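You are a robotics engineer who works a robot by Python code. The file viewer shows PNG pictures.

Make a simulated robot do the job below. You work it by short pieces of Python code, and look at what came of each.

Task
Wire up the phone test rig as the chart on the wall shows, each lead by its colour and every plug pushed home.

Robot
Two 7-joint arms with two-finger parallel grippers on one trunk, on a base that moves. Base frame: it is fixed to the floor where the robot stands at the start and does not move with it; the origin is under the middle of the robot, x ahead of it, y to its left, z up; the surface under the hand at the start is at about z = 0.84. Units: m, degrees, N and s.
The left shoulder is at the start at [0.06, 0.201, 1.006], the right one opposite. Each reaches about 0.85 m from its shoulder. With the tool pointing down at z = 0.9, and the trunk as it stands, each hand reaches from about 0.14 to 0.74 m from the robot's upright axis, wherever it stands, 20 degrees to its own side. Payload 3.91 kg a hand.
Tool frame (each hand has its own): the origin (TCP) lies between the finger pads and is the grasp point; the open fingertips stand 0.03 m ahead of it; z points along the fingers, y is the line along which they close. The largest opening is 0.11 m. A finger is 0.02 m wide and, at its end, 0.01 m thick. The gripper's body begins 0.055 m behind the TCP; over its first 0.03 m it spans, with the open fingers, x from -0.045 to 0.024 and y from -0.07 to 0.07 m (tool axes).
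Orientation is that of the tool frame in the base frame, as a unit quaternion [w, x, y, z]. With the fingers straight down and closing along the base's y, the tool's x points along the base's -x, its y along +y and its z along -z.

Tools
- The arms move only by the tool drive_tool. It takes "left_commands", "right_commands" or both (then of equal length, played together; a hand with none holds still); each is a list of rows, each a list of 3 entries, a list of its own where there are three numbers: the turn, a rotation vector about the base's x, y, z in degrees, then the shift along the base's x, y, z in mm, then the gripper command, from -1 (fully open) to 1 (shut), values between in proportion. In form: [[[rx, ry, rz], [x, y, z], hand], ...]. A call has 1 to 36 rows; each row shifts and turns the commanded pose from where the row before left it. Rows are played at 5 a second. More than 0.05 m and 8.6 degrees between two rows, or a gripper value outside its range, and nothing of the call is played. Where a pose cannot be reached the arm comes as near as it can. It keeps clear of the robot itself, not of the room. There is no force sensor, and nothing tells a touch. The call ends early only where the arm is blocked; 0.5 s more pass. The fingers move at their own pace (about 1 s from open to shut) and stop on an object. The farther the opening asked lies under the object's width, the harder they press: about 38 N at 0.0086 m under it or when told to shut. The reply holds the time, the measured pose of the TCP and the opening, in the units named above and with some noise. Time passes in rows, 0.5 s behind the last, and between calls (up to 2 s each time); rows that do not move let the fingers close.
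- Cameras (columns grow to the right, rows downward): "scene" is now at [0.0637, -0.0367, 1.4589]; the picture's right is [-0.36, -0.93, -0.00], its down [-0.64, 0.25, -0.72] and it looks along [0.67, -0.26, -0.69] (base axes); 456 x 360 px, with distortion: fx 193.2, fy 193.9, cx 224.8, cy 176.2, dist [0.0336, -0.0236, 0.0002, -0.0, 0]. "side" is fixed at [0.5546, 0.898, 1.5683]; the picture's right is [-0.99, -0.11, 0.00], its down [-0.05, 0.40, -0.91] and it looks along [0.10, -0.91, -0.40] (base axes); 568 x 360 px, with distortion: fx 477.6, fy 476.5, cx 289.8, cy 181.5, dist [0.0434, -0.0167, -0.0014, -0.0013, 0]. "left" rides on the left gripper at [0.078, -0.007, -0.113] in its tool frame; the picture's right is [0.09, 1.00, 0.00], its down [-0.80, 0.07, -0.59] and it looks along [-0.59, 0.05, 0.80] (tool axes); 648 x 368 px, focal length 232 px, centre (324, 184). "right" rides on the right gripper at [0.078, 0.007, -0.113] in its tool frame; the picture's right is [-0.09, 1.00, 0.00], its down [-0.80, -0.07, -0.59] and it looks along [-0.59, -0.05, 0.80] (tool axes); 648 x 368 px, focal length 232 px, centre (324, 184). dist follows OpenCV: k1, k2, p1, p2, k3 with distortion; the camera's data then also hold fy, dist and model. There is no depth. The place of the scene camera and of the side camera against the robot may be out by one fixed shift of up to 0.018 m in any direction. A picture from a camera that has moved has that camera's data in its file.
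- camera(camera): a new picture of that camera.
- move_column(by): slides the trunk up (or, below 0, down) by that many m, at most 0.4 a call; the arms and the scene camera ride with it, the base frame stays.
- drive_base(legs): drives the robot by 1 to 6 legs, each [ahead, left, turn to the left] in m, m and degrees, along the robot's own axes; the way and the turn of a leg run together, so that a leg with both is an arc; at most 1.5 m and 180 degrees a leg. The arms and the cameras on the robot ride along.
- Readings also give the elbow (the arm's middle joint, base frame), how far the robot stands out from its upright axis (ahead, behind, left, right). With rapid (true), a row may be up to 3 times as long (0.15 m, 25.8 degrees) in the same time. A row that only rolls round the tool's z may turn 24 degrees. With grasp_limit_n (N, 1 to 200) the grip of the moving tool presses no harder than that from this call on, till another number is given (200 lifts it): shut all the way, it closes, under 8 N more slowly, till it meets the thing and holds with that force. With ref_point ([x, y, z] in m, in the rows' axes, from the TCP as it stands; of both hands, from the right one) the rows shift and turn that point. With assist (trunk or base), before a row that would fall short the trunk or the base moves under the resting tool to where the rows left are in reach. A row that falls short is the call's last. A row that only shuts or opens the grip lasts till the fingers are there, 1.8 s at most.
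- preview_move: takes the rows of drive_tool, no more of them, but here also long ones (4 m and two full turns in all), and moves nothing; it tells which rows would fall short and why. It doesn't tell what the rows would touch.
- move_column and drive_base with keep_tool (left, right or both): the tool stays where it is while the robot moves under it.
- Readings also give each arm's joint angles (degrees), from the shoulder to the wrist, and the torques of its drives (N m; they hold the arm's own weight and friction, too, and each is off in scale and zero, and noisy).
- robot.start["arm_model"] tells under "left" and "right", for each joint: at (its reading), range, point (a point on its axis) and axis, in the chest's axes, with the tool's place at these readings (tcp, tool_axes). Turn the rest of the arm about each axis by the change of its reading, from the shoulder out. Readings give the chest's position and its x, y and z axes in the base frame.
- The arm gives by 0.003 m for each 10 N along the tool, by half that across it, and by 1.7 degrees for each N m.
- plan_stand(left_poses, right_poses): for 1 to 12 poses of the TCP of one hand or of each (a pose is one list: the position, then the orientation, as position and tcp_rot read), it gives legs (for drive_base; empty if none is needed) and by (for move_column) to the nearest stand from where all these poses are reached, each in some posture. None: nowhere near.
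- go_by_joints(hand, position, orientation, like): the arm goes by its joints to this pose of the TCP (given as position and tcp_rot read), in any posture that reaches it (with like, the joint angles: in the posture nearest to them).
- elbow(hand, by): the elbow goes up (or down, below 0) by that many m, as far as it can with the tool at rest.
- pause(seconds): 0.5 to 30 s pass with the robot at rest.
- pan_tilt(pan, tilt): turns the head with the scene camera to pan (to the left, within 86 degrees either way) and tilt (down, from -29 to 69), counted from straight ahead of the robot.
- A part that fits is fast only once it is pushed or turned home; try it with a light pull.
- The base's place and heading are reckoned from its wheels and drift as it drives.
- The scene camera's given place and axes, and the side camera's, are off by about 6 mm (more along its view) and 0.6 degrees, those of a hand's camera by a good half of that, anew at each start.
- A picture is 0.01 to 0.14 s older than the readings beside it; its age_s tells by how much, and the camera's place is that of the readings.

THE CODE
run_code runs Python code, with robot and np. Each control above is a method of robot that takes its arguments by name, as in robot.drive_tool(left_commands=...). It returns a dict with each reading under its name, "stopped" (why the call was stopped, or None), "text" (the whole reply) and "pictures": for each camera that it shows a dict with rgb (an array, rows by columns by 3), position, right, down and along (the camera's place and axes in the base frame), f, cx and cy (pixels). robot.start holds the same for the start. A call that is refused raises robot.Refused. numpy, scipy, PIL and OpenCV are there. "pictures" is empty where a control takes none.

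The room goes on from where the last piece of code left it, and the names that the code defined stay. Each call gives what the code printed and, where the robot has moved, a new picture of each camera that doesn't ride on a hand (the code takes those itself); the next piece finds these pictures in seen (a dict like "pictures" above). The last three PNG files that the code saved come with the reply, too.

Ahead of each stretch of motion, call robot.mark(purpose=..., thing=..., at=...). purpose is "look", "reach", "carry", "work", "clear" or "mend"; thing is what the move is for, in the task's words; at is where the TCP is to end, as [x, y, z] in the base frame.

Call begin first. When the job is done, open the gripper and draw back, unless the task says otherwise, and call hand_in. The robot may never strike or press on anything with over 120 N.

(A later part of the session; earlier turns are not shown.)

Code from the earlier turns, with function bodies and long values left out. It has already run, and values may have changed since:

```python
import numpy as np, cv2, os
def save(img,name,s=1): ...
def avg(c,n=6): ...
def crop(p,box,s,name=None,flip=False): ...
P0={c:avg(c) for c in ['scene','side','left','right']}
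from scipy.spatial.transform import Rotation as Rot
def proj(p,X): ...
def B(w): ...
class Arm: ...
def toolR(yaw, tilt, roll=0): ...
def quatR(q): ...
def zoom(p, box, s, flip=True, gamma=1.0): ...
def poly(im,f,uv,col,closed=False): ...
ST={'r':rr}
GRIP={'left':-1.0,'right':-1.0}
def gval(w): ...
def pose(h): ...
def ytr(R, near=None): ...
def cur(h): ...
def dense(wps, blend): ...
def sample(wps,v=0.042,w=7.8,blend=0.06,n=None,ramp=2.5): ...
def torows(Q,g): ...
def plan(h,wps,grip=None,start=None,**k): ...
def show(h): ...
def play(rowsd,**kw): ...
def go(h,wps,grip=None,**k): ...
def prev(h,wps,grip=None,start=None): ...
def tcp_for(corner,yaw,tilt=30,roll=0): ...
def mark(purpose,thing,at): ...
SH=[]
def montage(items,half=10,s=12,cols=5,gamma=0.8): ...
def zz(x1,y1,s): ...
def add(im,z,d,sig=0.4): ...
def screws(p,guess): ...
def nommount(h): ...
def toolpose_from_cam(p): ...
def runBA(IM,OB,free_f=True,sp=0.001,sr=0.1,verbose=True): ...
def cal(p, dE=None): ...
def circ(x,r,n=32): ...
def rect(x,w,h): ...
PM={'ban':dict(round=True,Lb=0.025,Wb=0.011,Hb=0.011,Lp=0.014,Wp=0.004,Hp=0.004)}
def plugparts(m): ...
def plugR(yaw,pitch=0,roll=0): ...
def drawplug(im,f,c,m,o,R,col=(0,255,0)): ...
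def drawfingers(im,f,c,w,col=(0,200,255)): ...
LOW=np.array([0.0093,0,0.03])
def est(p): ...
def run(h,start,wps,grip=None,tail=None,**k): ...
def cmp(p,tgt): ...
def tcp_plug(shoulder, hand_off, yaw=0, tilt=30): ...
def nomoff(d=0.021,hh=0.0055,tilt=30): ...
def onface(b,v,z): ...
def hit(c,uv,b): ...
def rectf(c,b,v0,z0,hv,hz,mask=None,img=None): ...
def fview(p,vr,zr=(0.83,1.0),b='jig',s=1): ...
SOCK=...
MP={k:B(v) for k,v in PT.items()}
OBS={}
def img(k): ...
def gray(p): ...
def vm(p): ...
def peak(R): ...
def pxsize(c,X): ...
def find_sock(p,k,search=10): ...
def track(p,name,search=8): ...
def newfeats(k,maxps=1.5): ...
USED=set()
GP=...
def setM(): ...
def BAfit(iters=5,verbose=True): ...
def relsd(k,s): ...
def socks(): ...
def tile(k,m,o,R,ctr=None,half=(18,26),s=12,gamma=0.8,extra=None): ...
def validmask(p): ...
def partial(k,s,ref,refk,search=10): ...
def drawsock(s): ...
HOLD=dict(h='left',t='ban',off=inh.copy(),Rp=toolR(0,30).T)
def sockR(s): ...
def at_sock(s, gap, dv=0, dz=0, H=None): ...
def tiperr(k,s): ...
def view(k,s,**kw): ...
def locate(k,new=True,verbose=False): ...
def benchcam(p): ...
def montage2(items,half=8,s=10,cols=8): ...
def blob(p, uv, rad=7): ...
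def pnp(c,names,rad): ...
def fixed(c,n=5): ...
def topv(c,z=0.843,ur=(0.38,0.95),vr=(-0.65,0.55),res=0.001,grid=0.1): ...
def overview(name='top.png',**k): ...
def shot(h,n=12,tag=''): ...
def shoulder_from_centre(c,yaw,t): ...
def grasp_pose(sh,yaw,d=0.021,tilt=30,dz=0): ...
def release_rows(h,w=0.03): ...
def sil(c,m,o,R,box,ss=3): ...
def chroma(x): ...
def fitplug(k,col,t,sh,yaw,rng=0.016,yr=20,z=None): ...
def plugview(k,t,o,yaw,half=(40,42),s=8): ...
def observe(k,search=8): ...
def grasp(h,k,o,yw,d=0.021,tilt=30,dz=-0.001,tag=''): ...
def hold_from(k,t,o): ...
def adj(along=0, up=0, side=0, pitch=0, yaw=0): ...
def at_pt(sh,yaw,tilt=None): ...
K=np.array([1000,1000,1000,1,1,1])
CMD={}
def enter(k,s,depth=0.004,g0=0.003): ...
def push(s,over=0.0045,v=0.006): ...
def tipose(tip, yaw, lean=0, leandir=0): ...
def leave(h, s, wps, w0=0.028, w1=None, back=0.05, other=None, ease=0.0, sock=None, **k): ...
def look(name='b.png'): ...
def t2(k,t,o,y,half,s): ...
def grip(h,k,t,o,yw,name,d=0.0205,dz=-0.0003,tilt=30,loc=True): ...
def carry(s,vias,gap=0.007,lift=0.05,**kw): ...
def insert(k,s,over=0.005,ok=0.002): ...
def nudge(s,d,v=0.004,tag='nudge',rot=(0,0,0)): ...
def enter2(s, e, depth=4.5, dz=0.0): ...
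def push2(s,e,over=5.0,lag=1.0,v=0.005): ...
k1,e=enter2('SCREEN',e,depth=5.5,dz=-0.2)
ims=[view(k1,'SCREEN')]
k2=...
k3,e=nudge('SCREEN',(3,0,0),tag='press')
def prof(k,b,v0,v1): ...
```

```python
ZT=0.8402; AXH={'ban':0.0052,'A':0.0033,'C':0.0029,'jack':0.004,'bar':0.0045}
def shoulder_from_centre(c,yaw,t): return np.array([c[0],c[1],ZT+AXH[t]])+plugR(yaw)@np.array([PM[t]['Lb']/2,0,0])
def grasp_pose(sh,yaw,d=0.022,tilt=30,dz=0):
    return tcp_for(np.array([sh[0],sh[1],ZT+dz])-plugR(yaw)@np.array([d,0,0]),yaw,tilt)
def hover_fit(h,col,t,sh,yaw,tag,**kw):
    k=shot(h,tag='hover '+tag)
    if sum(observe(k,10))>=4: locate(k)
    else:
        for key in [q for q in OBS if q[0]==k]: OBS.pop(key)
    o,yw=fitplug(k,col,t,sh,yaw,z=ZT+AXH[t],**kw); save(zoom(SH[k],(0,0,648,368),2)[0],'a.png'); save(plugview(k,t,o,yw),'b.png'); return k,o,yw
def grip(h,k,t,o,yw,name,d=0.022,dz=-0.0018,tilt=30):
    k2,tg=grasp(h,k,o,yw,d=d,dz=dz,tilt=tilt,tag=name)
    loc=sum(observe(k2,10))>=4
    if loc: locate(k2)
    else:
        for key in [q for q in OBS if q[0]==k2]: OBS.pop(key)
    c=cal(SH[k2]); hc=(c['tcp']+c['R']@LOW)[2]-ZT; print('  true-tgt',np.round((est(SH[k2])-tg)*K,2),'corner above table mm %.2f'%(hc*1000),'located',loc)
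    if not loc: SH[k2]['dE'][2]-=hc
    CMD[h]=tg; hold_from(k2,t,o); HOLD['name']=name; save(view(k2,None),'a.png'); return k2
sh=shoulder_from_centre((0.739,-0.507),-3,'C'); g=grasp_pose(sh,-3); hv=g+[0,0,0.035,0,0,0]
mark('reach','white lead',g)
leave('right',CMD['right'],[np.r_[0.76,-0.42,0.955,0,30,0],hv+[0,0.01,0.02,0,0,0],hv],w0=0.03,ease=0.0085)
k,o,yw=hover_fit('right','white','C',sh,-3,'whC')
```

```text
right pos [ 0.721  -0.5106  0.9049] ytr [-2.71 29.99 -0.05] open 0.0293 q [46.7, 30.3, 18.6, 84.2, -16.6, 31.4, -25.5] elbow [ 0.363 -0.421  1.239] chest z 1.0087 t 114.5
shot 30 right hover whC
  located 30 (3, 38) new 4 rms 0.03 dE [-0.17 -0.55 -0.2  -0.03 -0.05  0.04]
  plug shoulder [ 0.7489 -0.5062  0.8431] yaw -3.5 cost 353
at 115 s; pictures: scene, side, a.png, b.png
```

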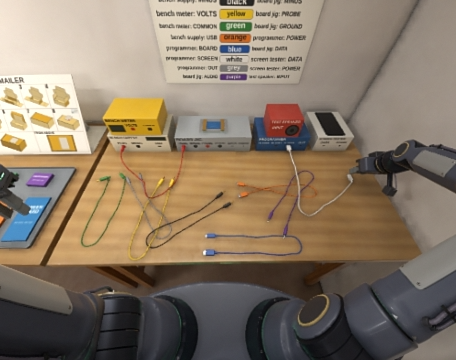

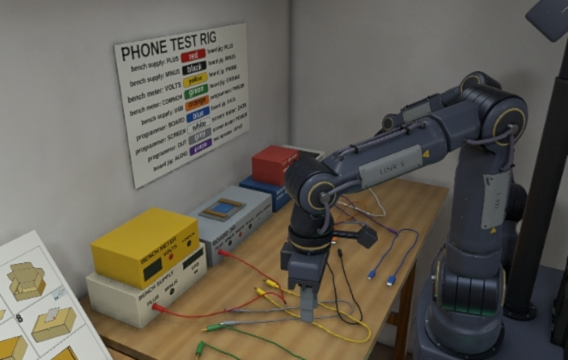

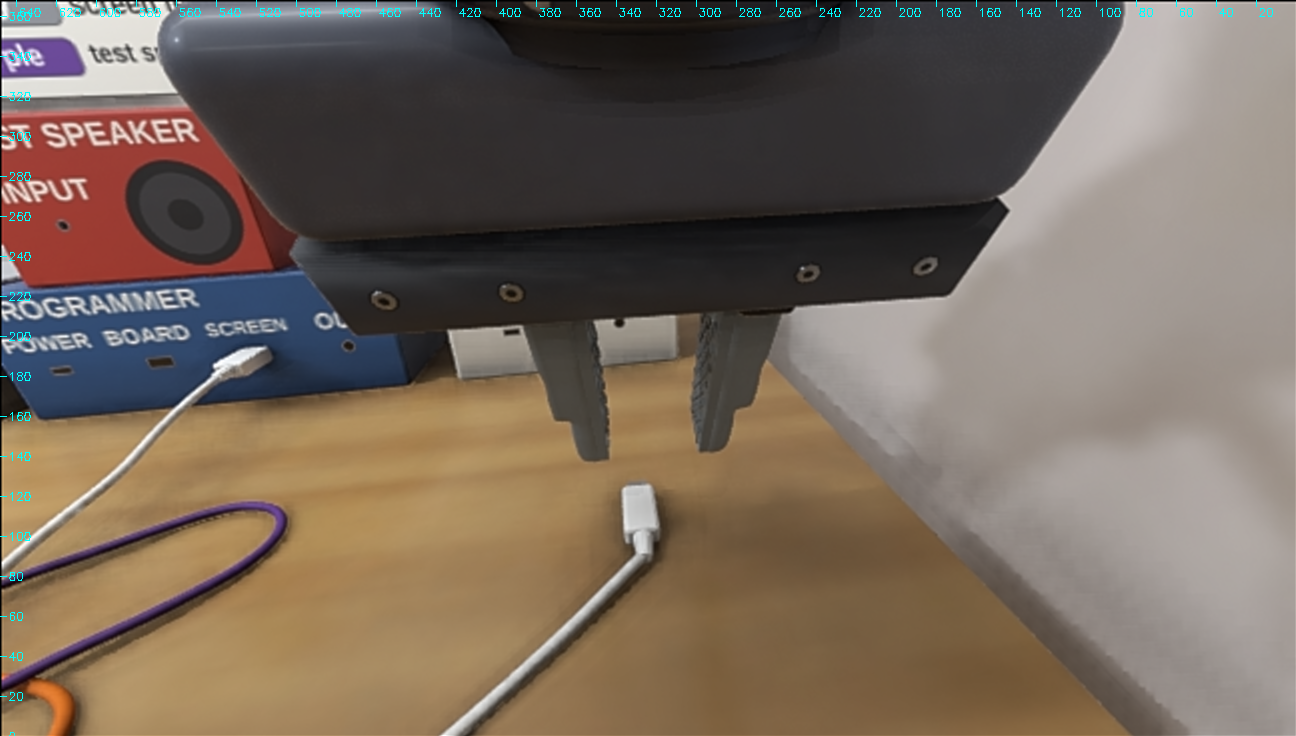

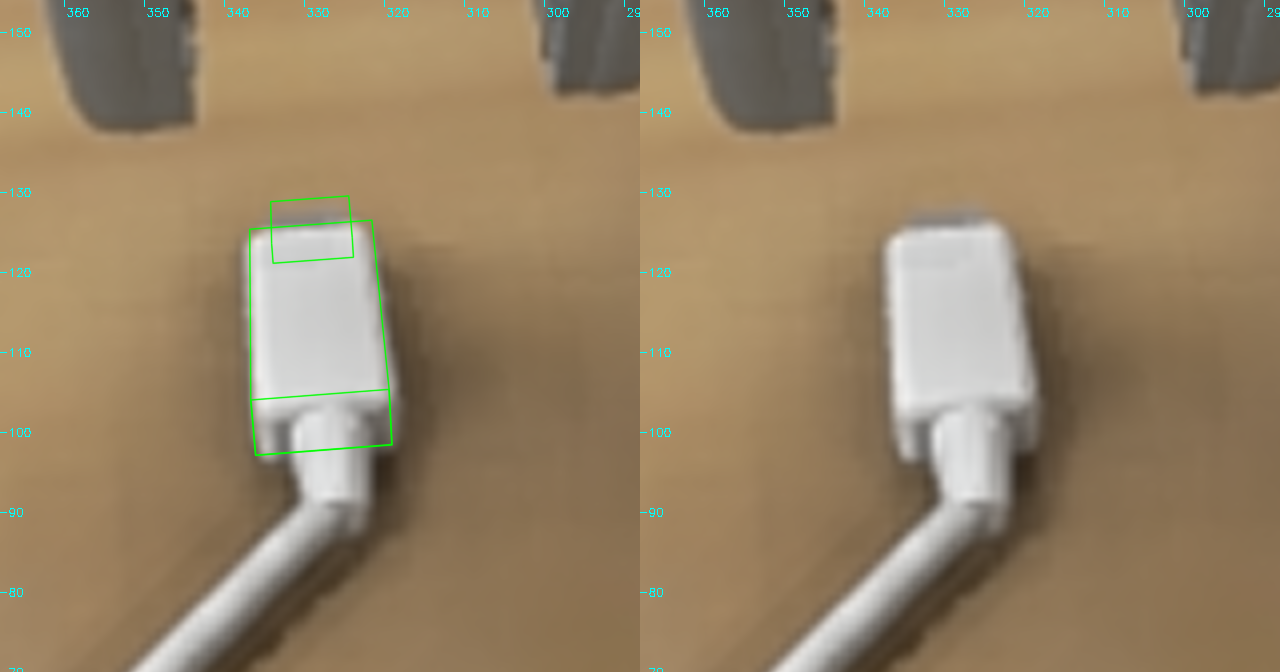

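```python
def sil(c,m,o,R,box,ss=3):
    x0,y0,x1,y1=box; im=np.zeros(((y1-y0)*ss,(x1-x0)*ss),np.uint8)
    parts=[plugparts(m)[0],(circ(-m['Lb'],m['Wr']/2),circ(-m['Lb']-m['Lr'],0.0025))]
    for a,b in parts:
        P=(proj(c,np.vstack([a,b])@R.T+o)-[x0,y0]+0.5)*ss-0.5
        if not np.isfinite(P).all(): continue
        cv2.fillConvexPoly(im,cv2.convexHull(np.round(P*16).astype(np.int32)),255,cv2.LINE_AA,4)
    return cv2.resize(im.astype(np.float32)/255,(x1-x0,y1-y0),interpolation=cv2.INTER_AREA)
PM['C'].update(Lb=0.025,Lr=0.012,Wr=0.006); PM['A'].update(Lr=0.012)
o,yw=fitplug(k,'white','C',o,yw,z=ZT+AXH['C']); save(plugview(k,'C',o,yw),'b.png')
k2=grip('right',k,'C',o,0.5*(yw-1.0),'white lead')
```

```text
plug shoulder [ 0.7491 -0.506   0.8431] yaw -2.8 cost 357
right pos [ 0.7207 -0.4986  0.8715] ytr [-2.19 30.04  0.07] open 0.0121 q [46.6, 32.9, 17.7, 87.0, -17.5, 26.0, -25.6] elbow [ 0.371 -0.431  1.227] chest z 1.0087 t 116.4
  rows 6 reading move - commanded (mm,deg) [ 1.51  6.19  1.56 -0.25 -0.06  0.02]
  torque change [ 1.97  2.88 -0.91  0.89 -0.09  0.09 -0.03]
shot 31 right grasp white lead
  cam-tgt [ 0.81  4.29  1.88 -0.21  0.17 -0.07]  read-tgt [ 0.47  6.42  2.47 -0.27  0.04  0.07]
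  located 31 (3, 38) new 0 rms 0.03 dE [-0.84  0.3  -0.23  0.04  0.09  0.  ]
  true-tgt [-0.03  4.59  1.65 -0.21  0.07 -0.03] corner above table mm -0.14 located True
  hold [22.16  0.2   3.04] tilt 30.07
at 116 s; pictures: scene, side, b.png, a.png
```

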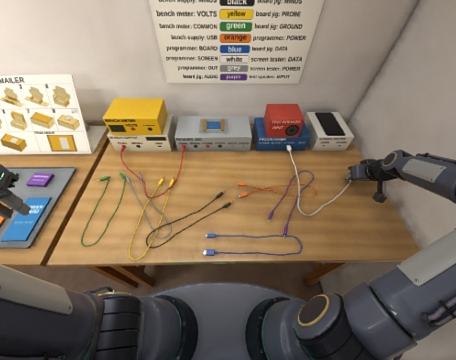

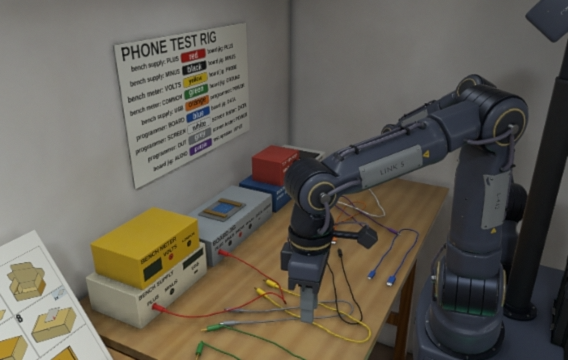

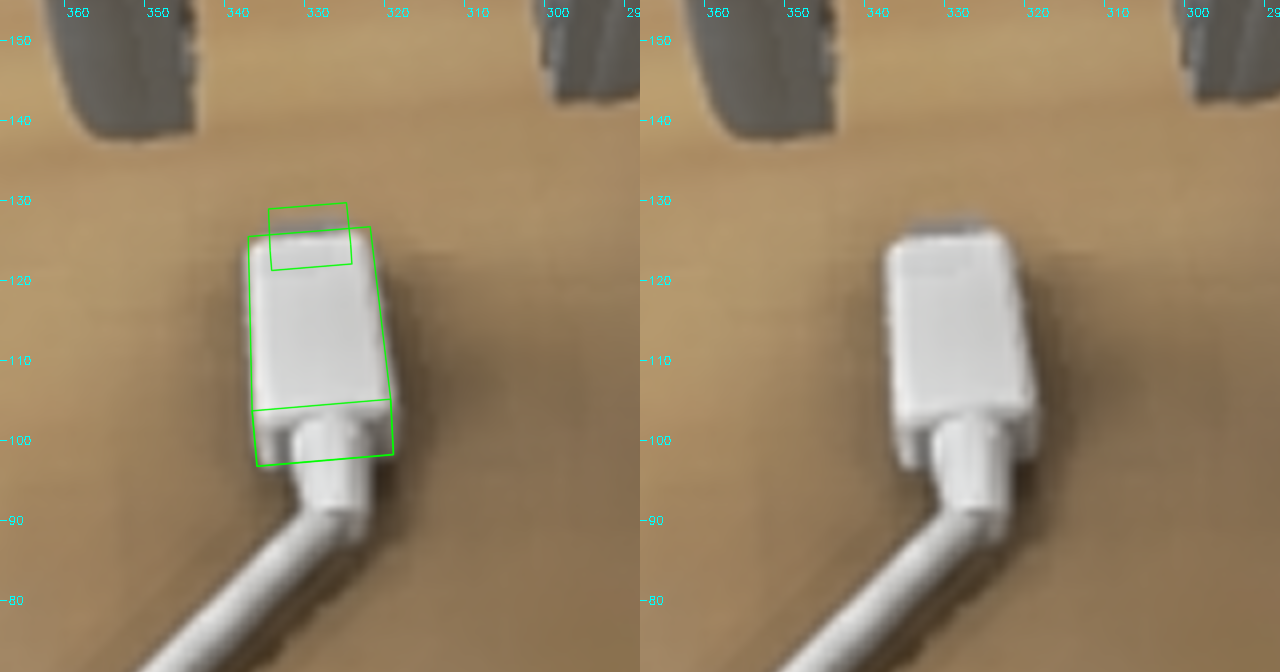

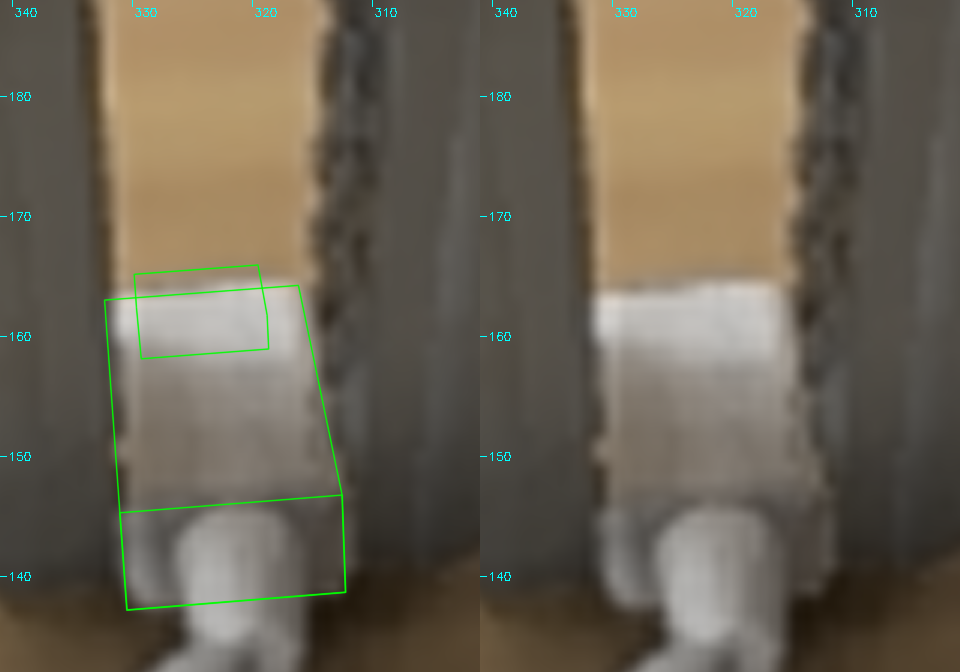

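```python
adj(along=0.4,side=-0.3,up=0.15); AXH['C']=0.0031; PM['C'].update(Wb=0.013,Hb=0.007)
def closein(s,e,gap=2.0):
    HOLD['t0']=np.array(ST['r'][HOLD['h']+'_joint torques'])
    c=cal(SH[-1]); rp=Rot.from_matrix(sockR(s).T@c['R']@HOLD['Rp']).as_euler('ZYX',degrees=True)
    # turn the plug onto the axis about its tip while closing in
    h=HOLD['h']; tgt=at_sock(s,gap/1000); b=CMD[h]+(tgt-est(SH[-1]))
    play({h:torows(sample([CMD[h],b],v=0.004,ramp=1),1.0)+[[[0,0,0],[0,0,0],1.0]]}); CMD[h]=b
    k=shot(h,tag='close '+s); locate(k,new=False); HOLD['t0']=np.array(ST['r'][h+'_joint torques']); return k,tiperr(k,s)
k=carry('tDATA',[],lift=0.035,gap=0.008); e=tiperr(k,'tDATA')
k1,e=closein('tDATA',e)
save(np.hstack([view(k,'tDATA')[:,:480],view(k1,'tDATA')]),'a.png'); print(relsd(k1,'tDATA'))
```

```text
right pos [ 0.8478 -0.4344  0.8974] ytr [ 0.57 30.04  0.05] open 0.0121 q [27.4, 45.0, 12.4, 64.5, -22.2, 37.7, -14.6] elbow [ 0.46  -0.389  1.194] chest z 1.0087 t 118.2
  rows 7 reading move - commanded (mm,deg) [ 2.99 -2.2  -3.2  -0.09 -0.07 -0.02]
shot 32 right near tDATA
  located 32 (3, 32) new 3 rms 0.03 dE [-0.3   0.11  0.18 -0.08  0.    0.  ]
  true-tgt [ 2.8   2.69 -1.24 -0.31  0.06  0.14]
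  tip - socket (u,v,z) mm [-5.2   2.59 -1.19] plug yaw/pitch/roll [-0.41  0.06  0.14]
  tip - socket (u,v,z) mm [-5.2   2.59 -1.19] plug yaw/pitch/roll [-0.41  0.06  0.14]
shot 33 right close tDATA
  located 33 (3, 37) new 0 rms 0.03 dE [-1.16 -0.42 -0.01 -0.09  0.04  0.02]
  tip - socket (u,v,z) mm [-3.24 -0.19  1.4 ] plug yaw/pitch/roll [0.04 0.06 0.1 ]
[0.64 0.28 0.51]
at 119 s; pictures: scene, side, a.png
```

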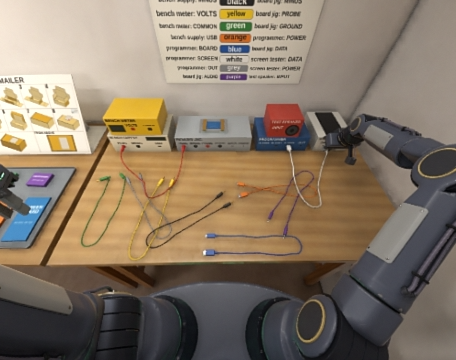

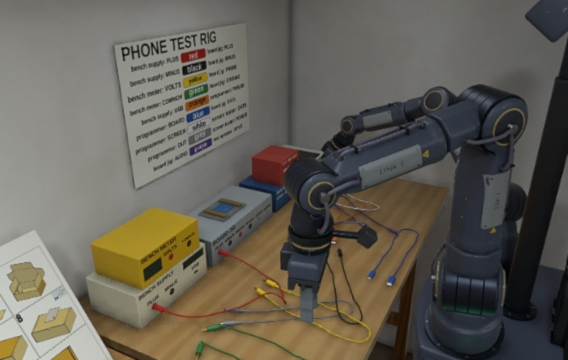

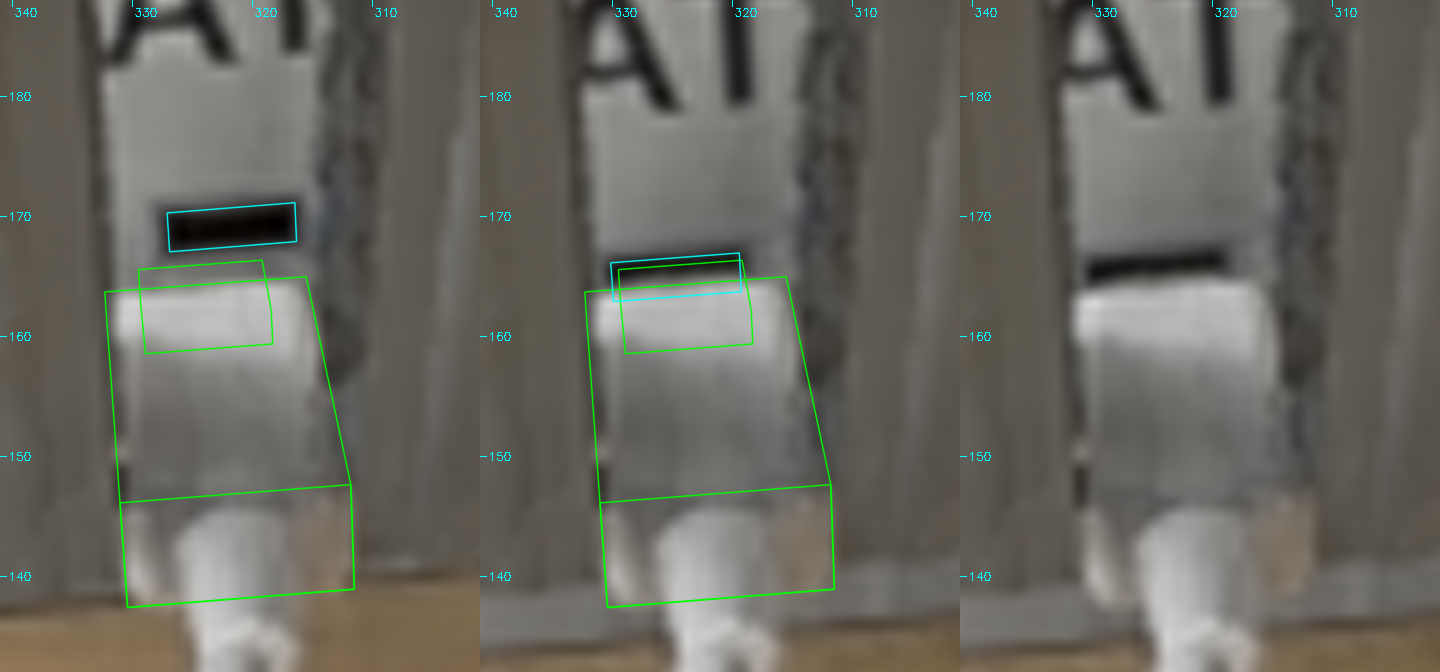

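```python
def finish(s,e,depth=4.5,ok=2.5,dz=0.0,over=7.0):
    k1,e=enter2(s,e,depth=depth,dz=dz); ims=[view(k1,s)]; k2=None
    if e[0]>ok/1000:
        k2,e=push2(s,e,over=over); ims.append(view(k2,s)[:,480:]); c=cal(SH[k2])
        lag=sockR(s)[:,0]@((CMD[HOLD['h']]-est(SH[k2]))[:3]); HOLD['lag']=lag; print('  lag along',round(lag*1000,1))
    save(np.hstack(ims),'a.png'); return k1,k2,e
k1,k2,e=finish('tDATA',e)
```

```text
shot 34 right enter tDATA
  located 34 (3, 36) new 0 rms 0.02 dE [ 0.7   0.13 -0.34 -0.05 -0.01  0.03]
  dtorque [-1.5  -0.15  0.58 -1.12  0.14 -0.92 -0.03]
  tip - socket (u,v,z) mm [ 0.86 -0.6   0.63] plug yaw/pitch/roll [-0.06 -0.33  0.1 ]
at 120 s; pictures: scene, side, a.png
```

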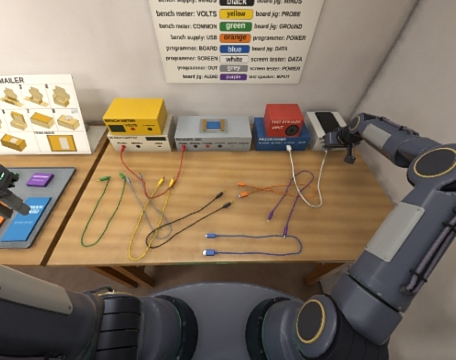

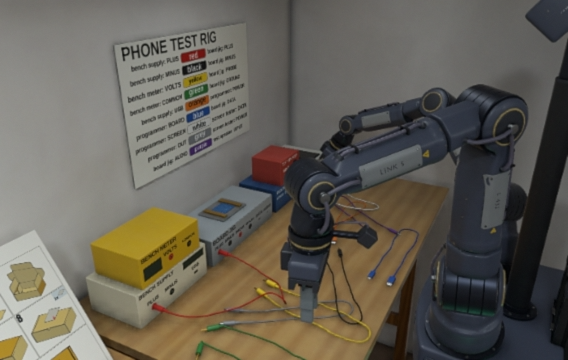

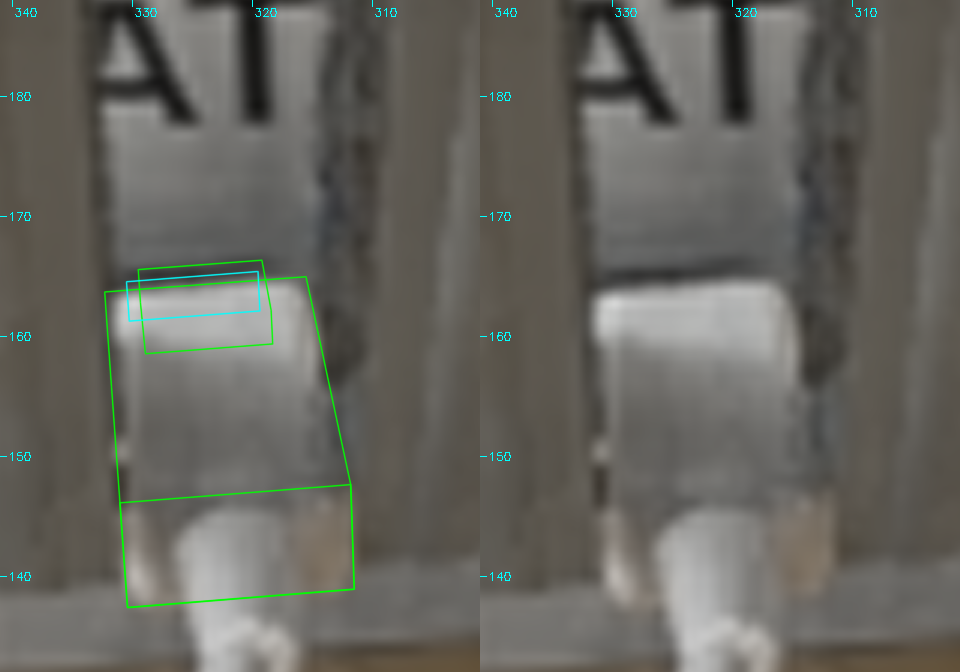

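```python
k1,e=nudge('tDATA',(0,0.9,-1.0),tag='slide'); save(view(k1,'tDATA'),'a.png')
```

```text
shot 35 right slide tDATA
  located 35 (3, 36) new 0 rms 0.02 dE [ 0.65  0.12 -0.3  -0.04  0.03  0.04]
  lag [-1.52  0.81  1.95 -0.31 -0.28  0.23] dtorque [-1.58  1.2   0.45 -0.62  0.13 -1.    0.06] q [27.2, 46.4, 12.8, 61.2, -22.0, 39.9, -15.6]
  tip - socket (u,v,z) mm [ 1.03 -0.53  0.64] plug yaw/pitch/roll [-0.07 -0.34  0.09]
at 121 s; pictures: scene, side, a.png
```

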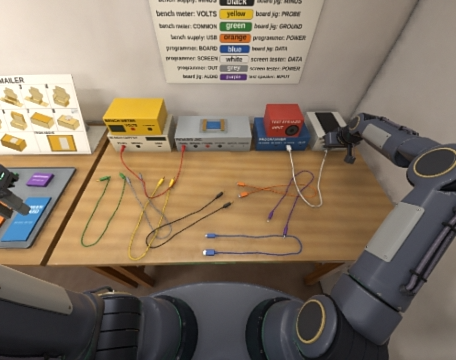

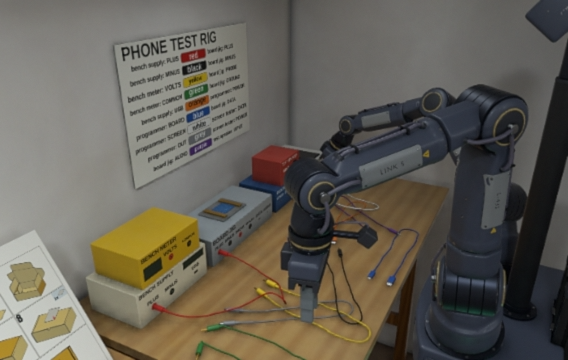

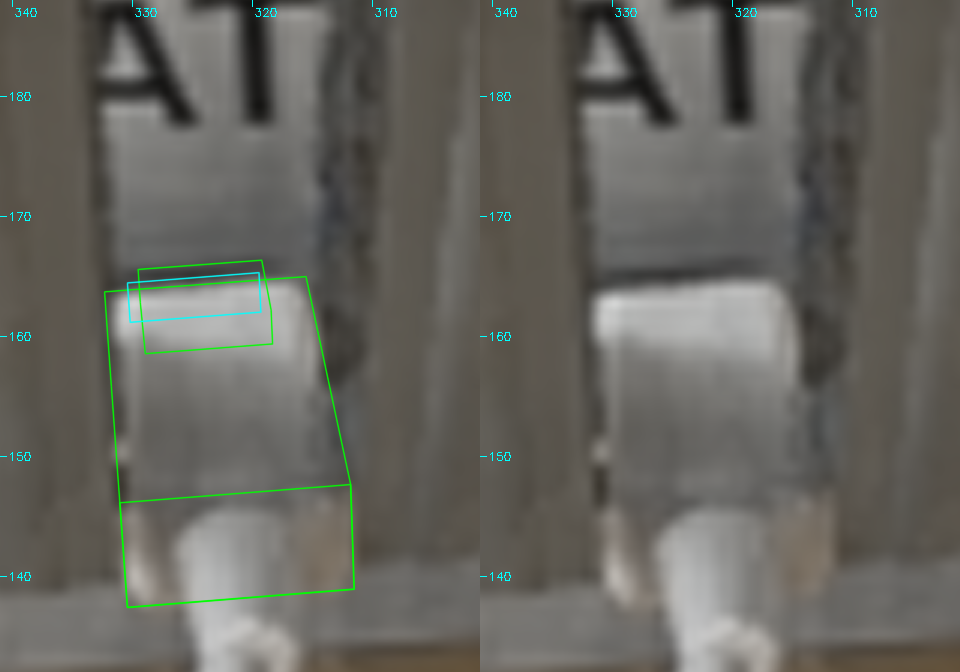

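```python
k1,e=nudge('tDATA',(2.5,-0.7,0.9),tag='press'); save(view(k1,'tDATA'),'a.png')
```

```text
shot 36 right press tDATA
  located 36 (3, 36) new 0 rms 0.02 dE [-1.33 -0.    0.31 -0.01  0.05  0.01]
  lag [-2.56  1.74  1.1  -0.29 -0.37  0.26] dtorque [-2.1   1.43  0.69 -1.46  0.17 -1.32  0.  ] q [27.1, 46.8, 12.7, 60.6, -22.0, 40.4, -15.7]
  tip - socket (u,v,z) mm [ 2.42 -0.27  0.6 ] plug yaw/pitch/roll [-0.04 -0.43  0.12]
at 121 s; pictures: scene, side, a.png
```

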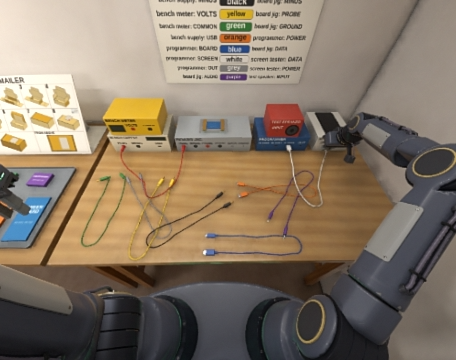

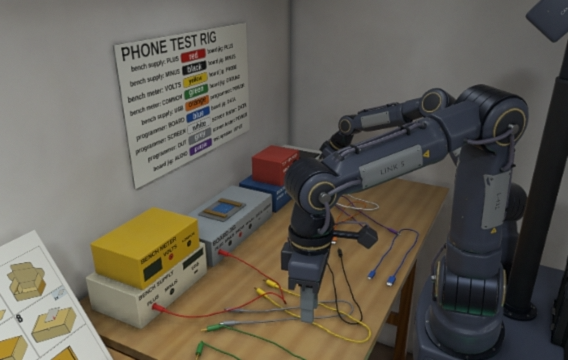

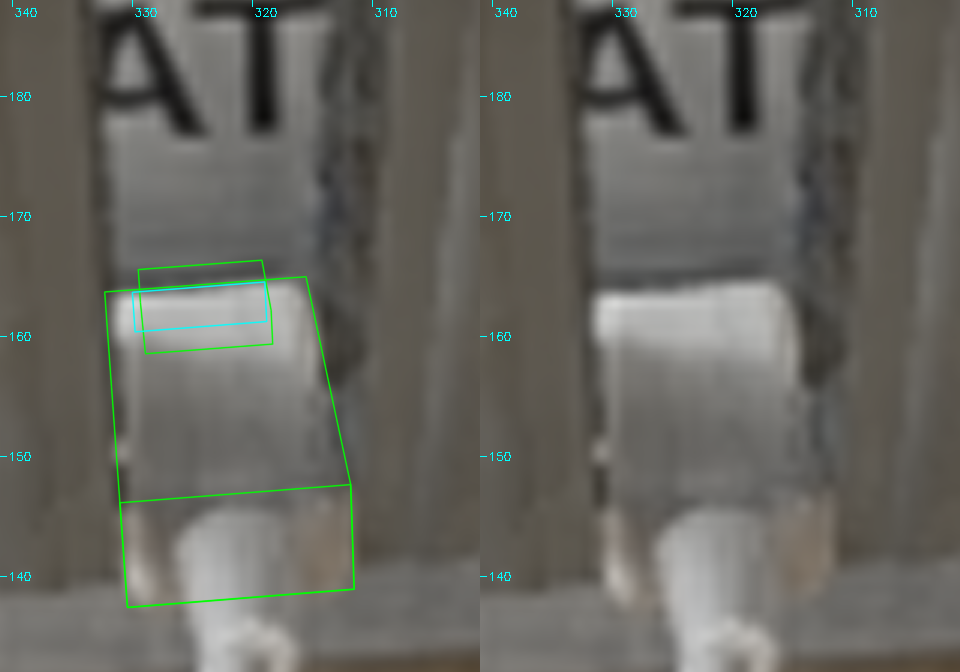

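```python
k2,e=nudge('tDATA',(4.6+4.5,0,0.5),tag='home',v=0.004); save(view(k2,'tDATA'),'a.png'); save(zoom(SH[k2],(420,100,600,220),7)[0],'b.png')
```

```text
shot 37 right home tDATA
  located 37 (3, 35) new 0 rms 0.03 dE [1.08 0.68 0.3  0.07 0.07 0.01]
  lag [-7.41  1.84  0.99 -0.26 -1.04  0.29] dtorque [-4.25 -0.07  2.03 -4.32  0.45 -3.21 -0.04] q [26.4, 47.9, 12.6, 58.3, -22.0, 42.3, -15.7]
  tip - socket (u,v,z) mm [6.3  0.08 0.64] plug yaw/pitch/roll [ 0.03 -1.1   0.15]
at 122 s; pictures: scene, side, a.png, b.png
```

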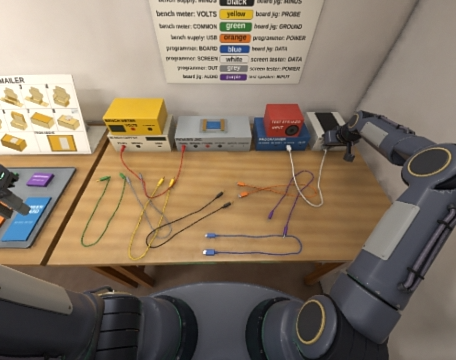

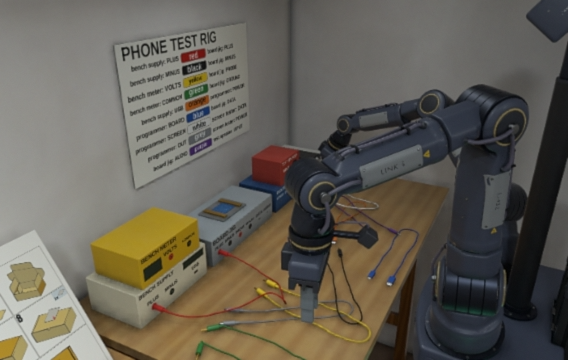

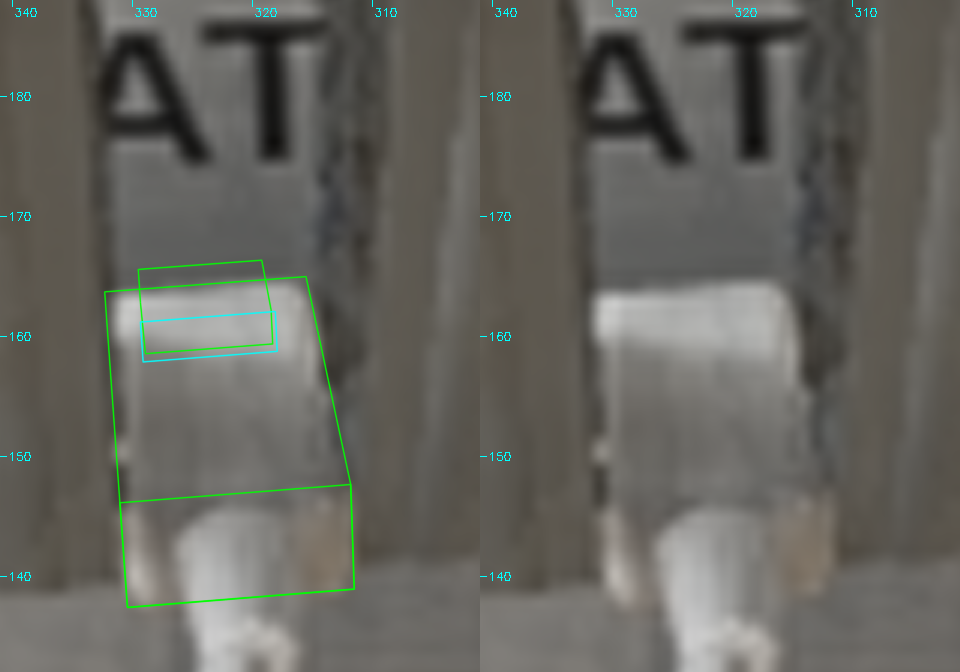

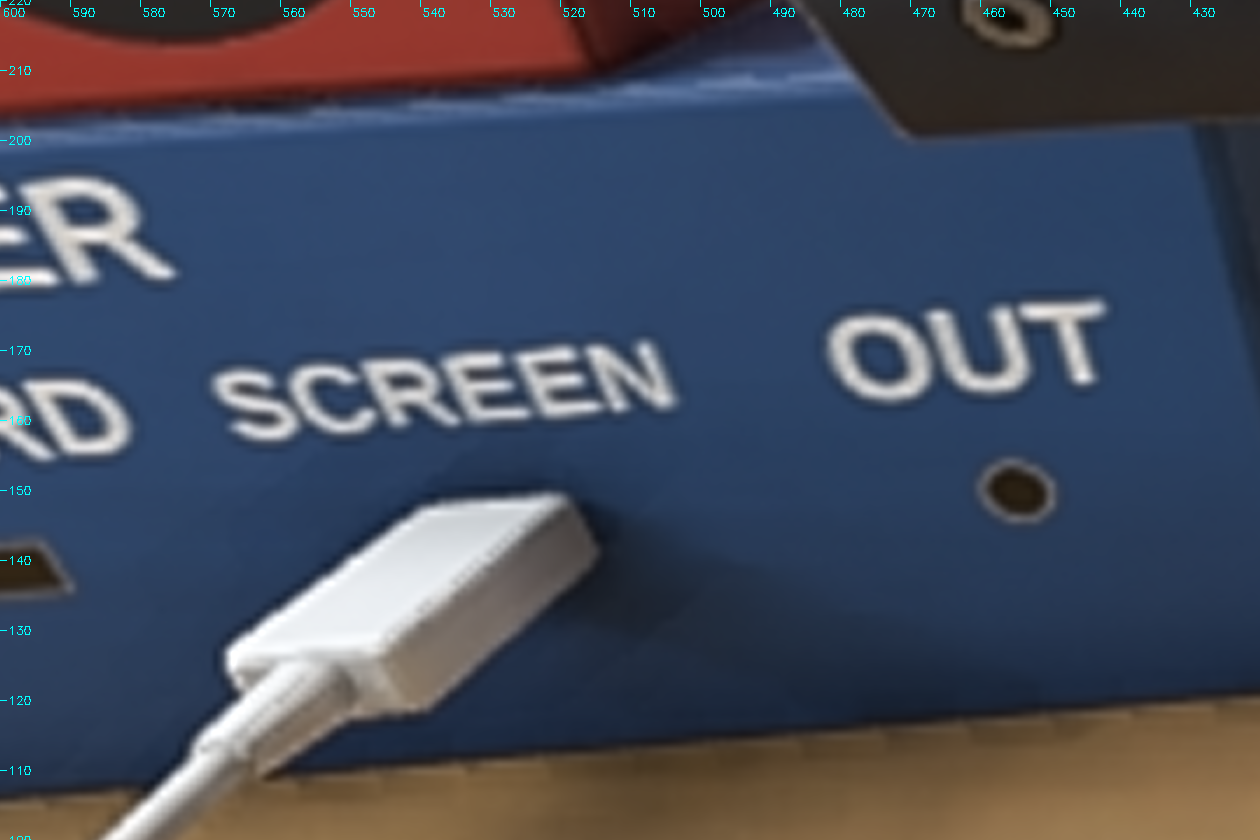

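```python
USED.add('tDATA'); HOLD['lag']=0.0074
def seat(k,s,half=(30,24),sc=10,gap=0):
    c=cal(SH[k]); t=SOCK[s][3]; R=sockR(s); o=MP[s]-R[:,0]*gap; u=proj(c,o-R[:,0]*0.012); x,y=int(u[0]),int(u[1])
    im,f=zoom(c,(x-half[0],y-half[1],x+half[0],y+half[1]),sc,gamma=0.8); a,b=plugparts(PM[t])[0]
    A=proj(c,a@R.T+o); Bb=proj(c,b@R.T+o); poly(im,f,cv2.convexHull((np.vstack([A,Bb])*100).astype(np.int32))[:,0]/100.,(0,255,0),True); poly(im,f,Bb,(0,255,0),True)
    cv2.putText(im,s,(10,im.shape[0]-8),0,0.6,(255,255,0),1); return im
save(np.hstack([seat(k2,'SCREEN',(34,26)),seat(13,'jPLUS',(34,26))]),'a.png')
kl=shot('left',20,'left bunch')
kw=dict(z=ZT+0.003,ur=(0.41,0.80),vr=(-0.05,0.50),res=0.0008,grid=0.05)
save(np.hstack([topv(cal(SH[kl]),**kw),topv(fixed('scene',10),**kw)]),'b.png')
save(topv(cal(P0['left']),z=ZT+0.003,ur=(0.43,0.62),vr=(0.08,0.32),res=0.0003,grid=0.02),'c.png')
```

```text
shot 38 left left bunch
at 122 s; pictures: a.png, b.png, c.png
```

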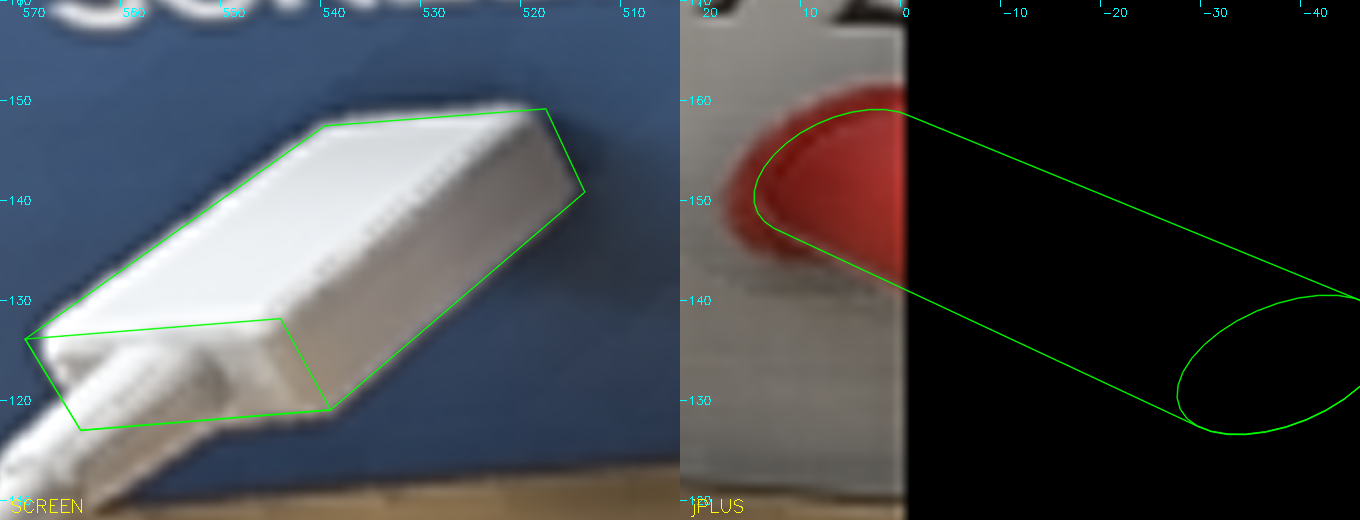

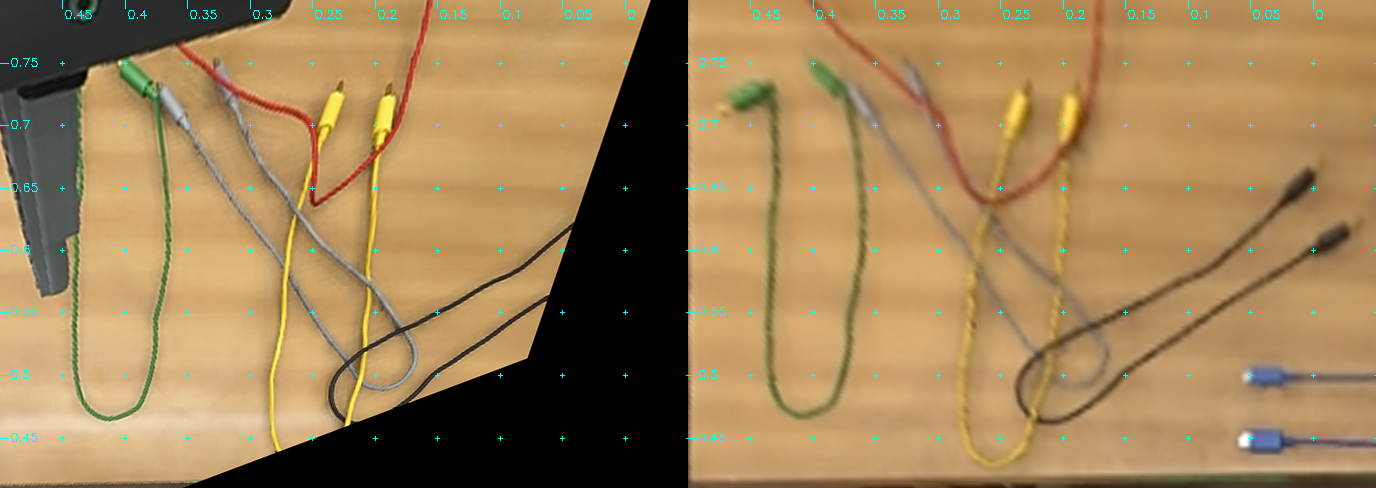

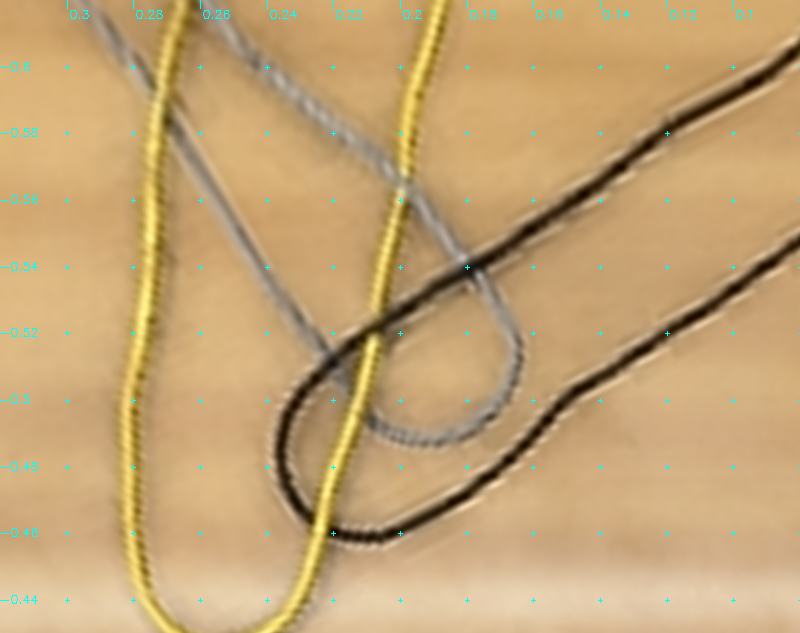

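```python
zt=ZT
g=tipose([0.5115,0.1665,zt-0.001],-12)
wpg=[tipose([0.52,0.17,zt+0.08],-12,6,40),tipose([0.555,0.20,zt+0.22],-15,20,40),tipose([0.58,0.21,zt+0.39],-20,35,40),tipose([0.66,-0.15,zt+0.41],-35,35,10),tipose([0.78,-0.52,zt+0.385],-50,35,-20),tipose([0.80,-0.525,zt+0.335],-50,33,-20),tipose([0.57,-0.50,zt+0.17],-50,12,-20),tipose([0.462,-0.49,zt+0.01],-50)]
s=CMD['right']; out=s.copy(); out[:3]-=toolR(*s[3:])[:,2]*0.06
via=[np.r_[0.68,-0.2,0.99,-5,18,0],g+[0.01,-0.03,0.10,0,0,0],g+[0,0,0.03,0,0,0]]
prev('right',[out]+via+[g]+wpg,start=s)
```

```text
every row is in reach
at 122 s; pictures: scene, side
```

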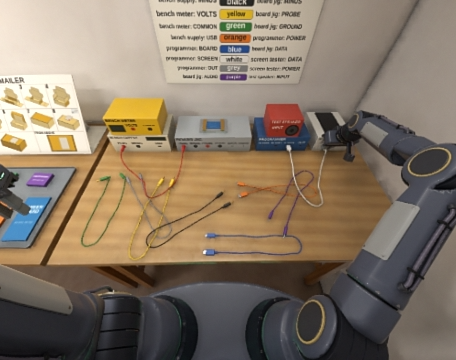

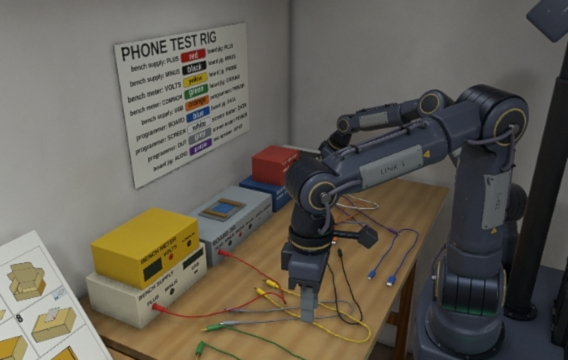

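```python
mark('reach','grey lead',g)
tg=leave('right',CMD['right'],via,w0=0.028,w1=0.013,ease=0.009,back=0.06)
k=shot('right',tag='hover grey loop'); cmp(SH[k],tg); c=cal(SH[k])
save(zoom(c,(200,20,500,220),4,gamma=0.8)[0],'a.png')
save(topv(c,z=zt+0.002,ur=(0.45,0.58),vr=(0.10,0.26),res=0.0003,grid=0.02),'b.png'); print(est(SH[k]))
save(topv(fixed('side'),vr=(-0.65,-0.1),ur=(0.40,0.95),res=0.001),'c.png')
```

```text
right pos [0.5115 0.1706 0.8989] ytr [-12.15   0.07  -0.22] open 0.0128 q [-46.6, 53.9, 14.9, 88.3, -26.8, 59.6, 86.6] elbow [ 0.438 -0.09   1.263] chest z 1.0092 t 127.9
shot 39 right hover grey loop
  cam-tgt [ 0.77  2.98 -1.47 -0.2   0.15 -0.22]  read-tgt [ 0.02  4.12 -0.3  -0.15  0.07 -0.22]
[  0.51189139   0.17005437   0.89831614 -12.18348782   0.12516219  -0.21929101]
at 128 s; pictures: scene, side, a.png, b.png, c.png
```

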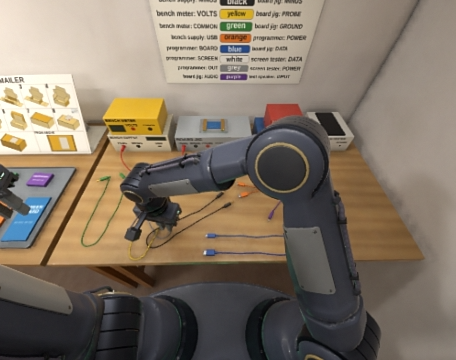

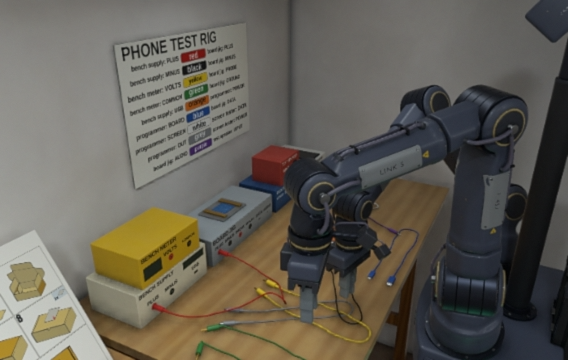

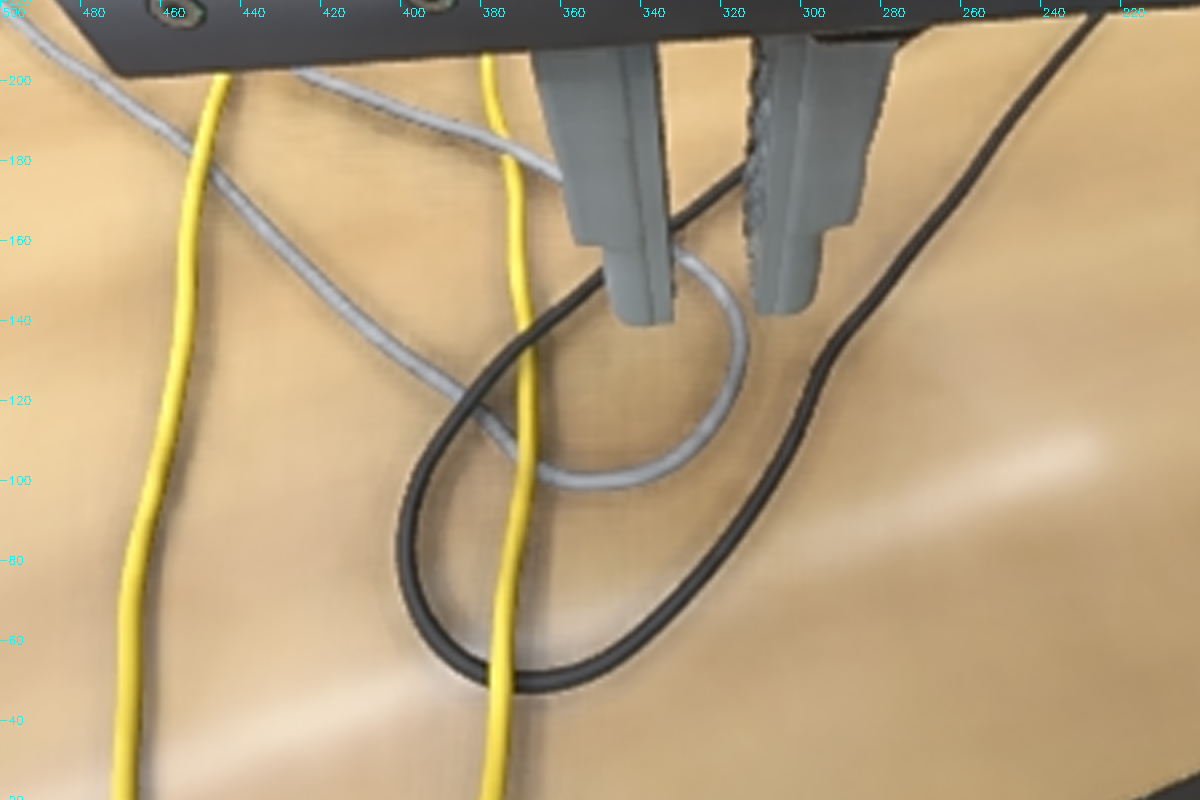

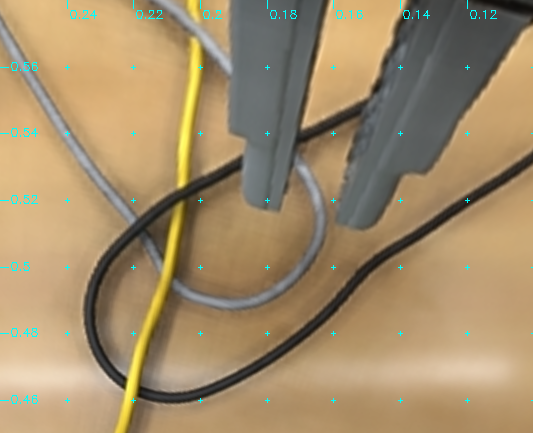

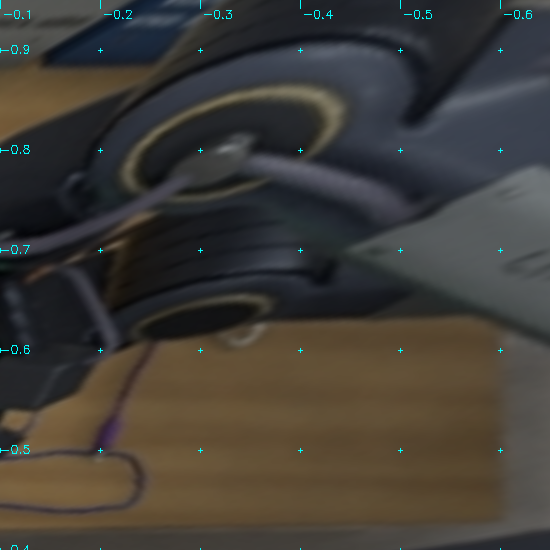

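```python
g=tipose([0.514,0.166,zt-0.0005],-5)
tg=run('right',est(SH[k]),[g],tail=[GRIP['right'],1.0],v=0.015,ramp=1.5)
k=shot('right',tag='pinch grey'); cmp(SH[k],tg); save(zoom(SH[k],(270,90,400,190),6,gamma=0.8)[0],'a.png')
if 0.0005<ST['r']['right_opening']<0.004:
    mark('work','grey lead',wpg[2])
    tg=run('right',tg,[tipose([0.52,0.168,zt+0.08],-8,6,40),tipose([0.545,0.19,zt+0.23],-15,20,40)],v=0.03)
    a=crop(avg('side',1),(190,160,440,360),3.2); b=crop(avg('scene',1),(70,130,260,290),4); save(np.hstack([a,b]),'b.png')
    save(zoom(avg('left',2),(0,0,400,250),3)[0],'c.png')
```

```text
right pos [0.5164 0.1664 0.874 ] ytr [-4.93 -0.14  0.09] open 0.0021 q [-43.9, 56.5, 16.5, 89.8, -30.2, 56.4, 81.1] elbow [ 0.455 -0.09   1.245] chest z 1.0088 t 130.5
  rows 6 reading move - commanded (mm,deg) [ 2.75 -0.18  3.72  0.04 -0.08  0.09]
shot 40 right pinch grey
  cam-tgt [ 1.57 -0.58  2.56  0.1  -0.09  0.12]  read-tgt [ 2.37  0.39  4.3   0.07 -0.14  0.09]
right pos [0.5371 0.1825 1.0981] ytr [-13.07  11.7   16.29] open 0.0022 q [-49.9, 36.1, 18.2, 79.1, -29.1, 68.3, 87.4] elbow [ 0.376 -0.157  1.315] chest z 1.0093 t 133.1
  rows 11 reading move - commanded (mm,deg) [-2.45 -1.34 -4.59  0.17  0.05 -0.06]
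at 133 s; pictures: scene, side, a.png, b.png, c.png
```

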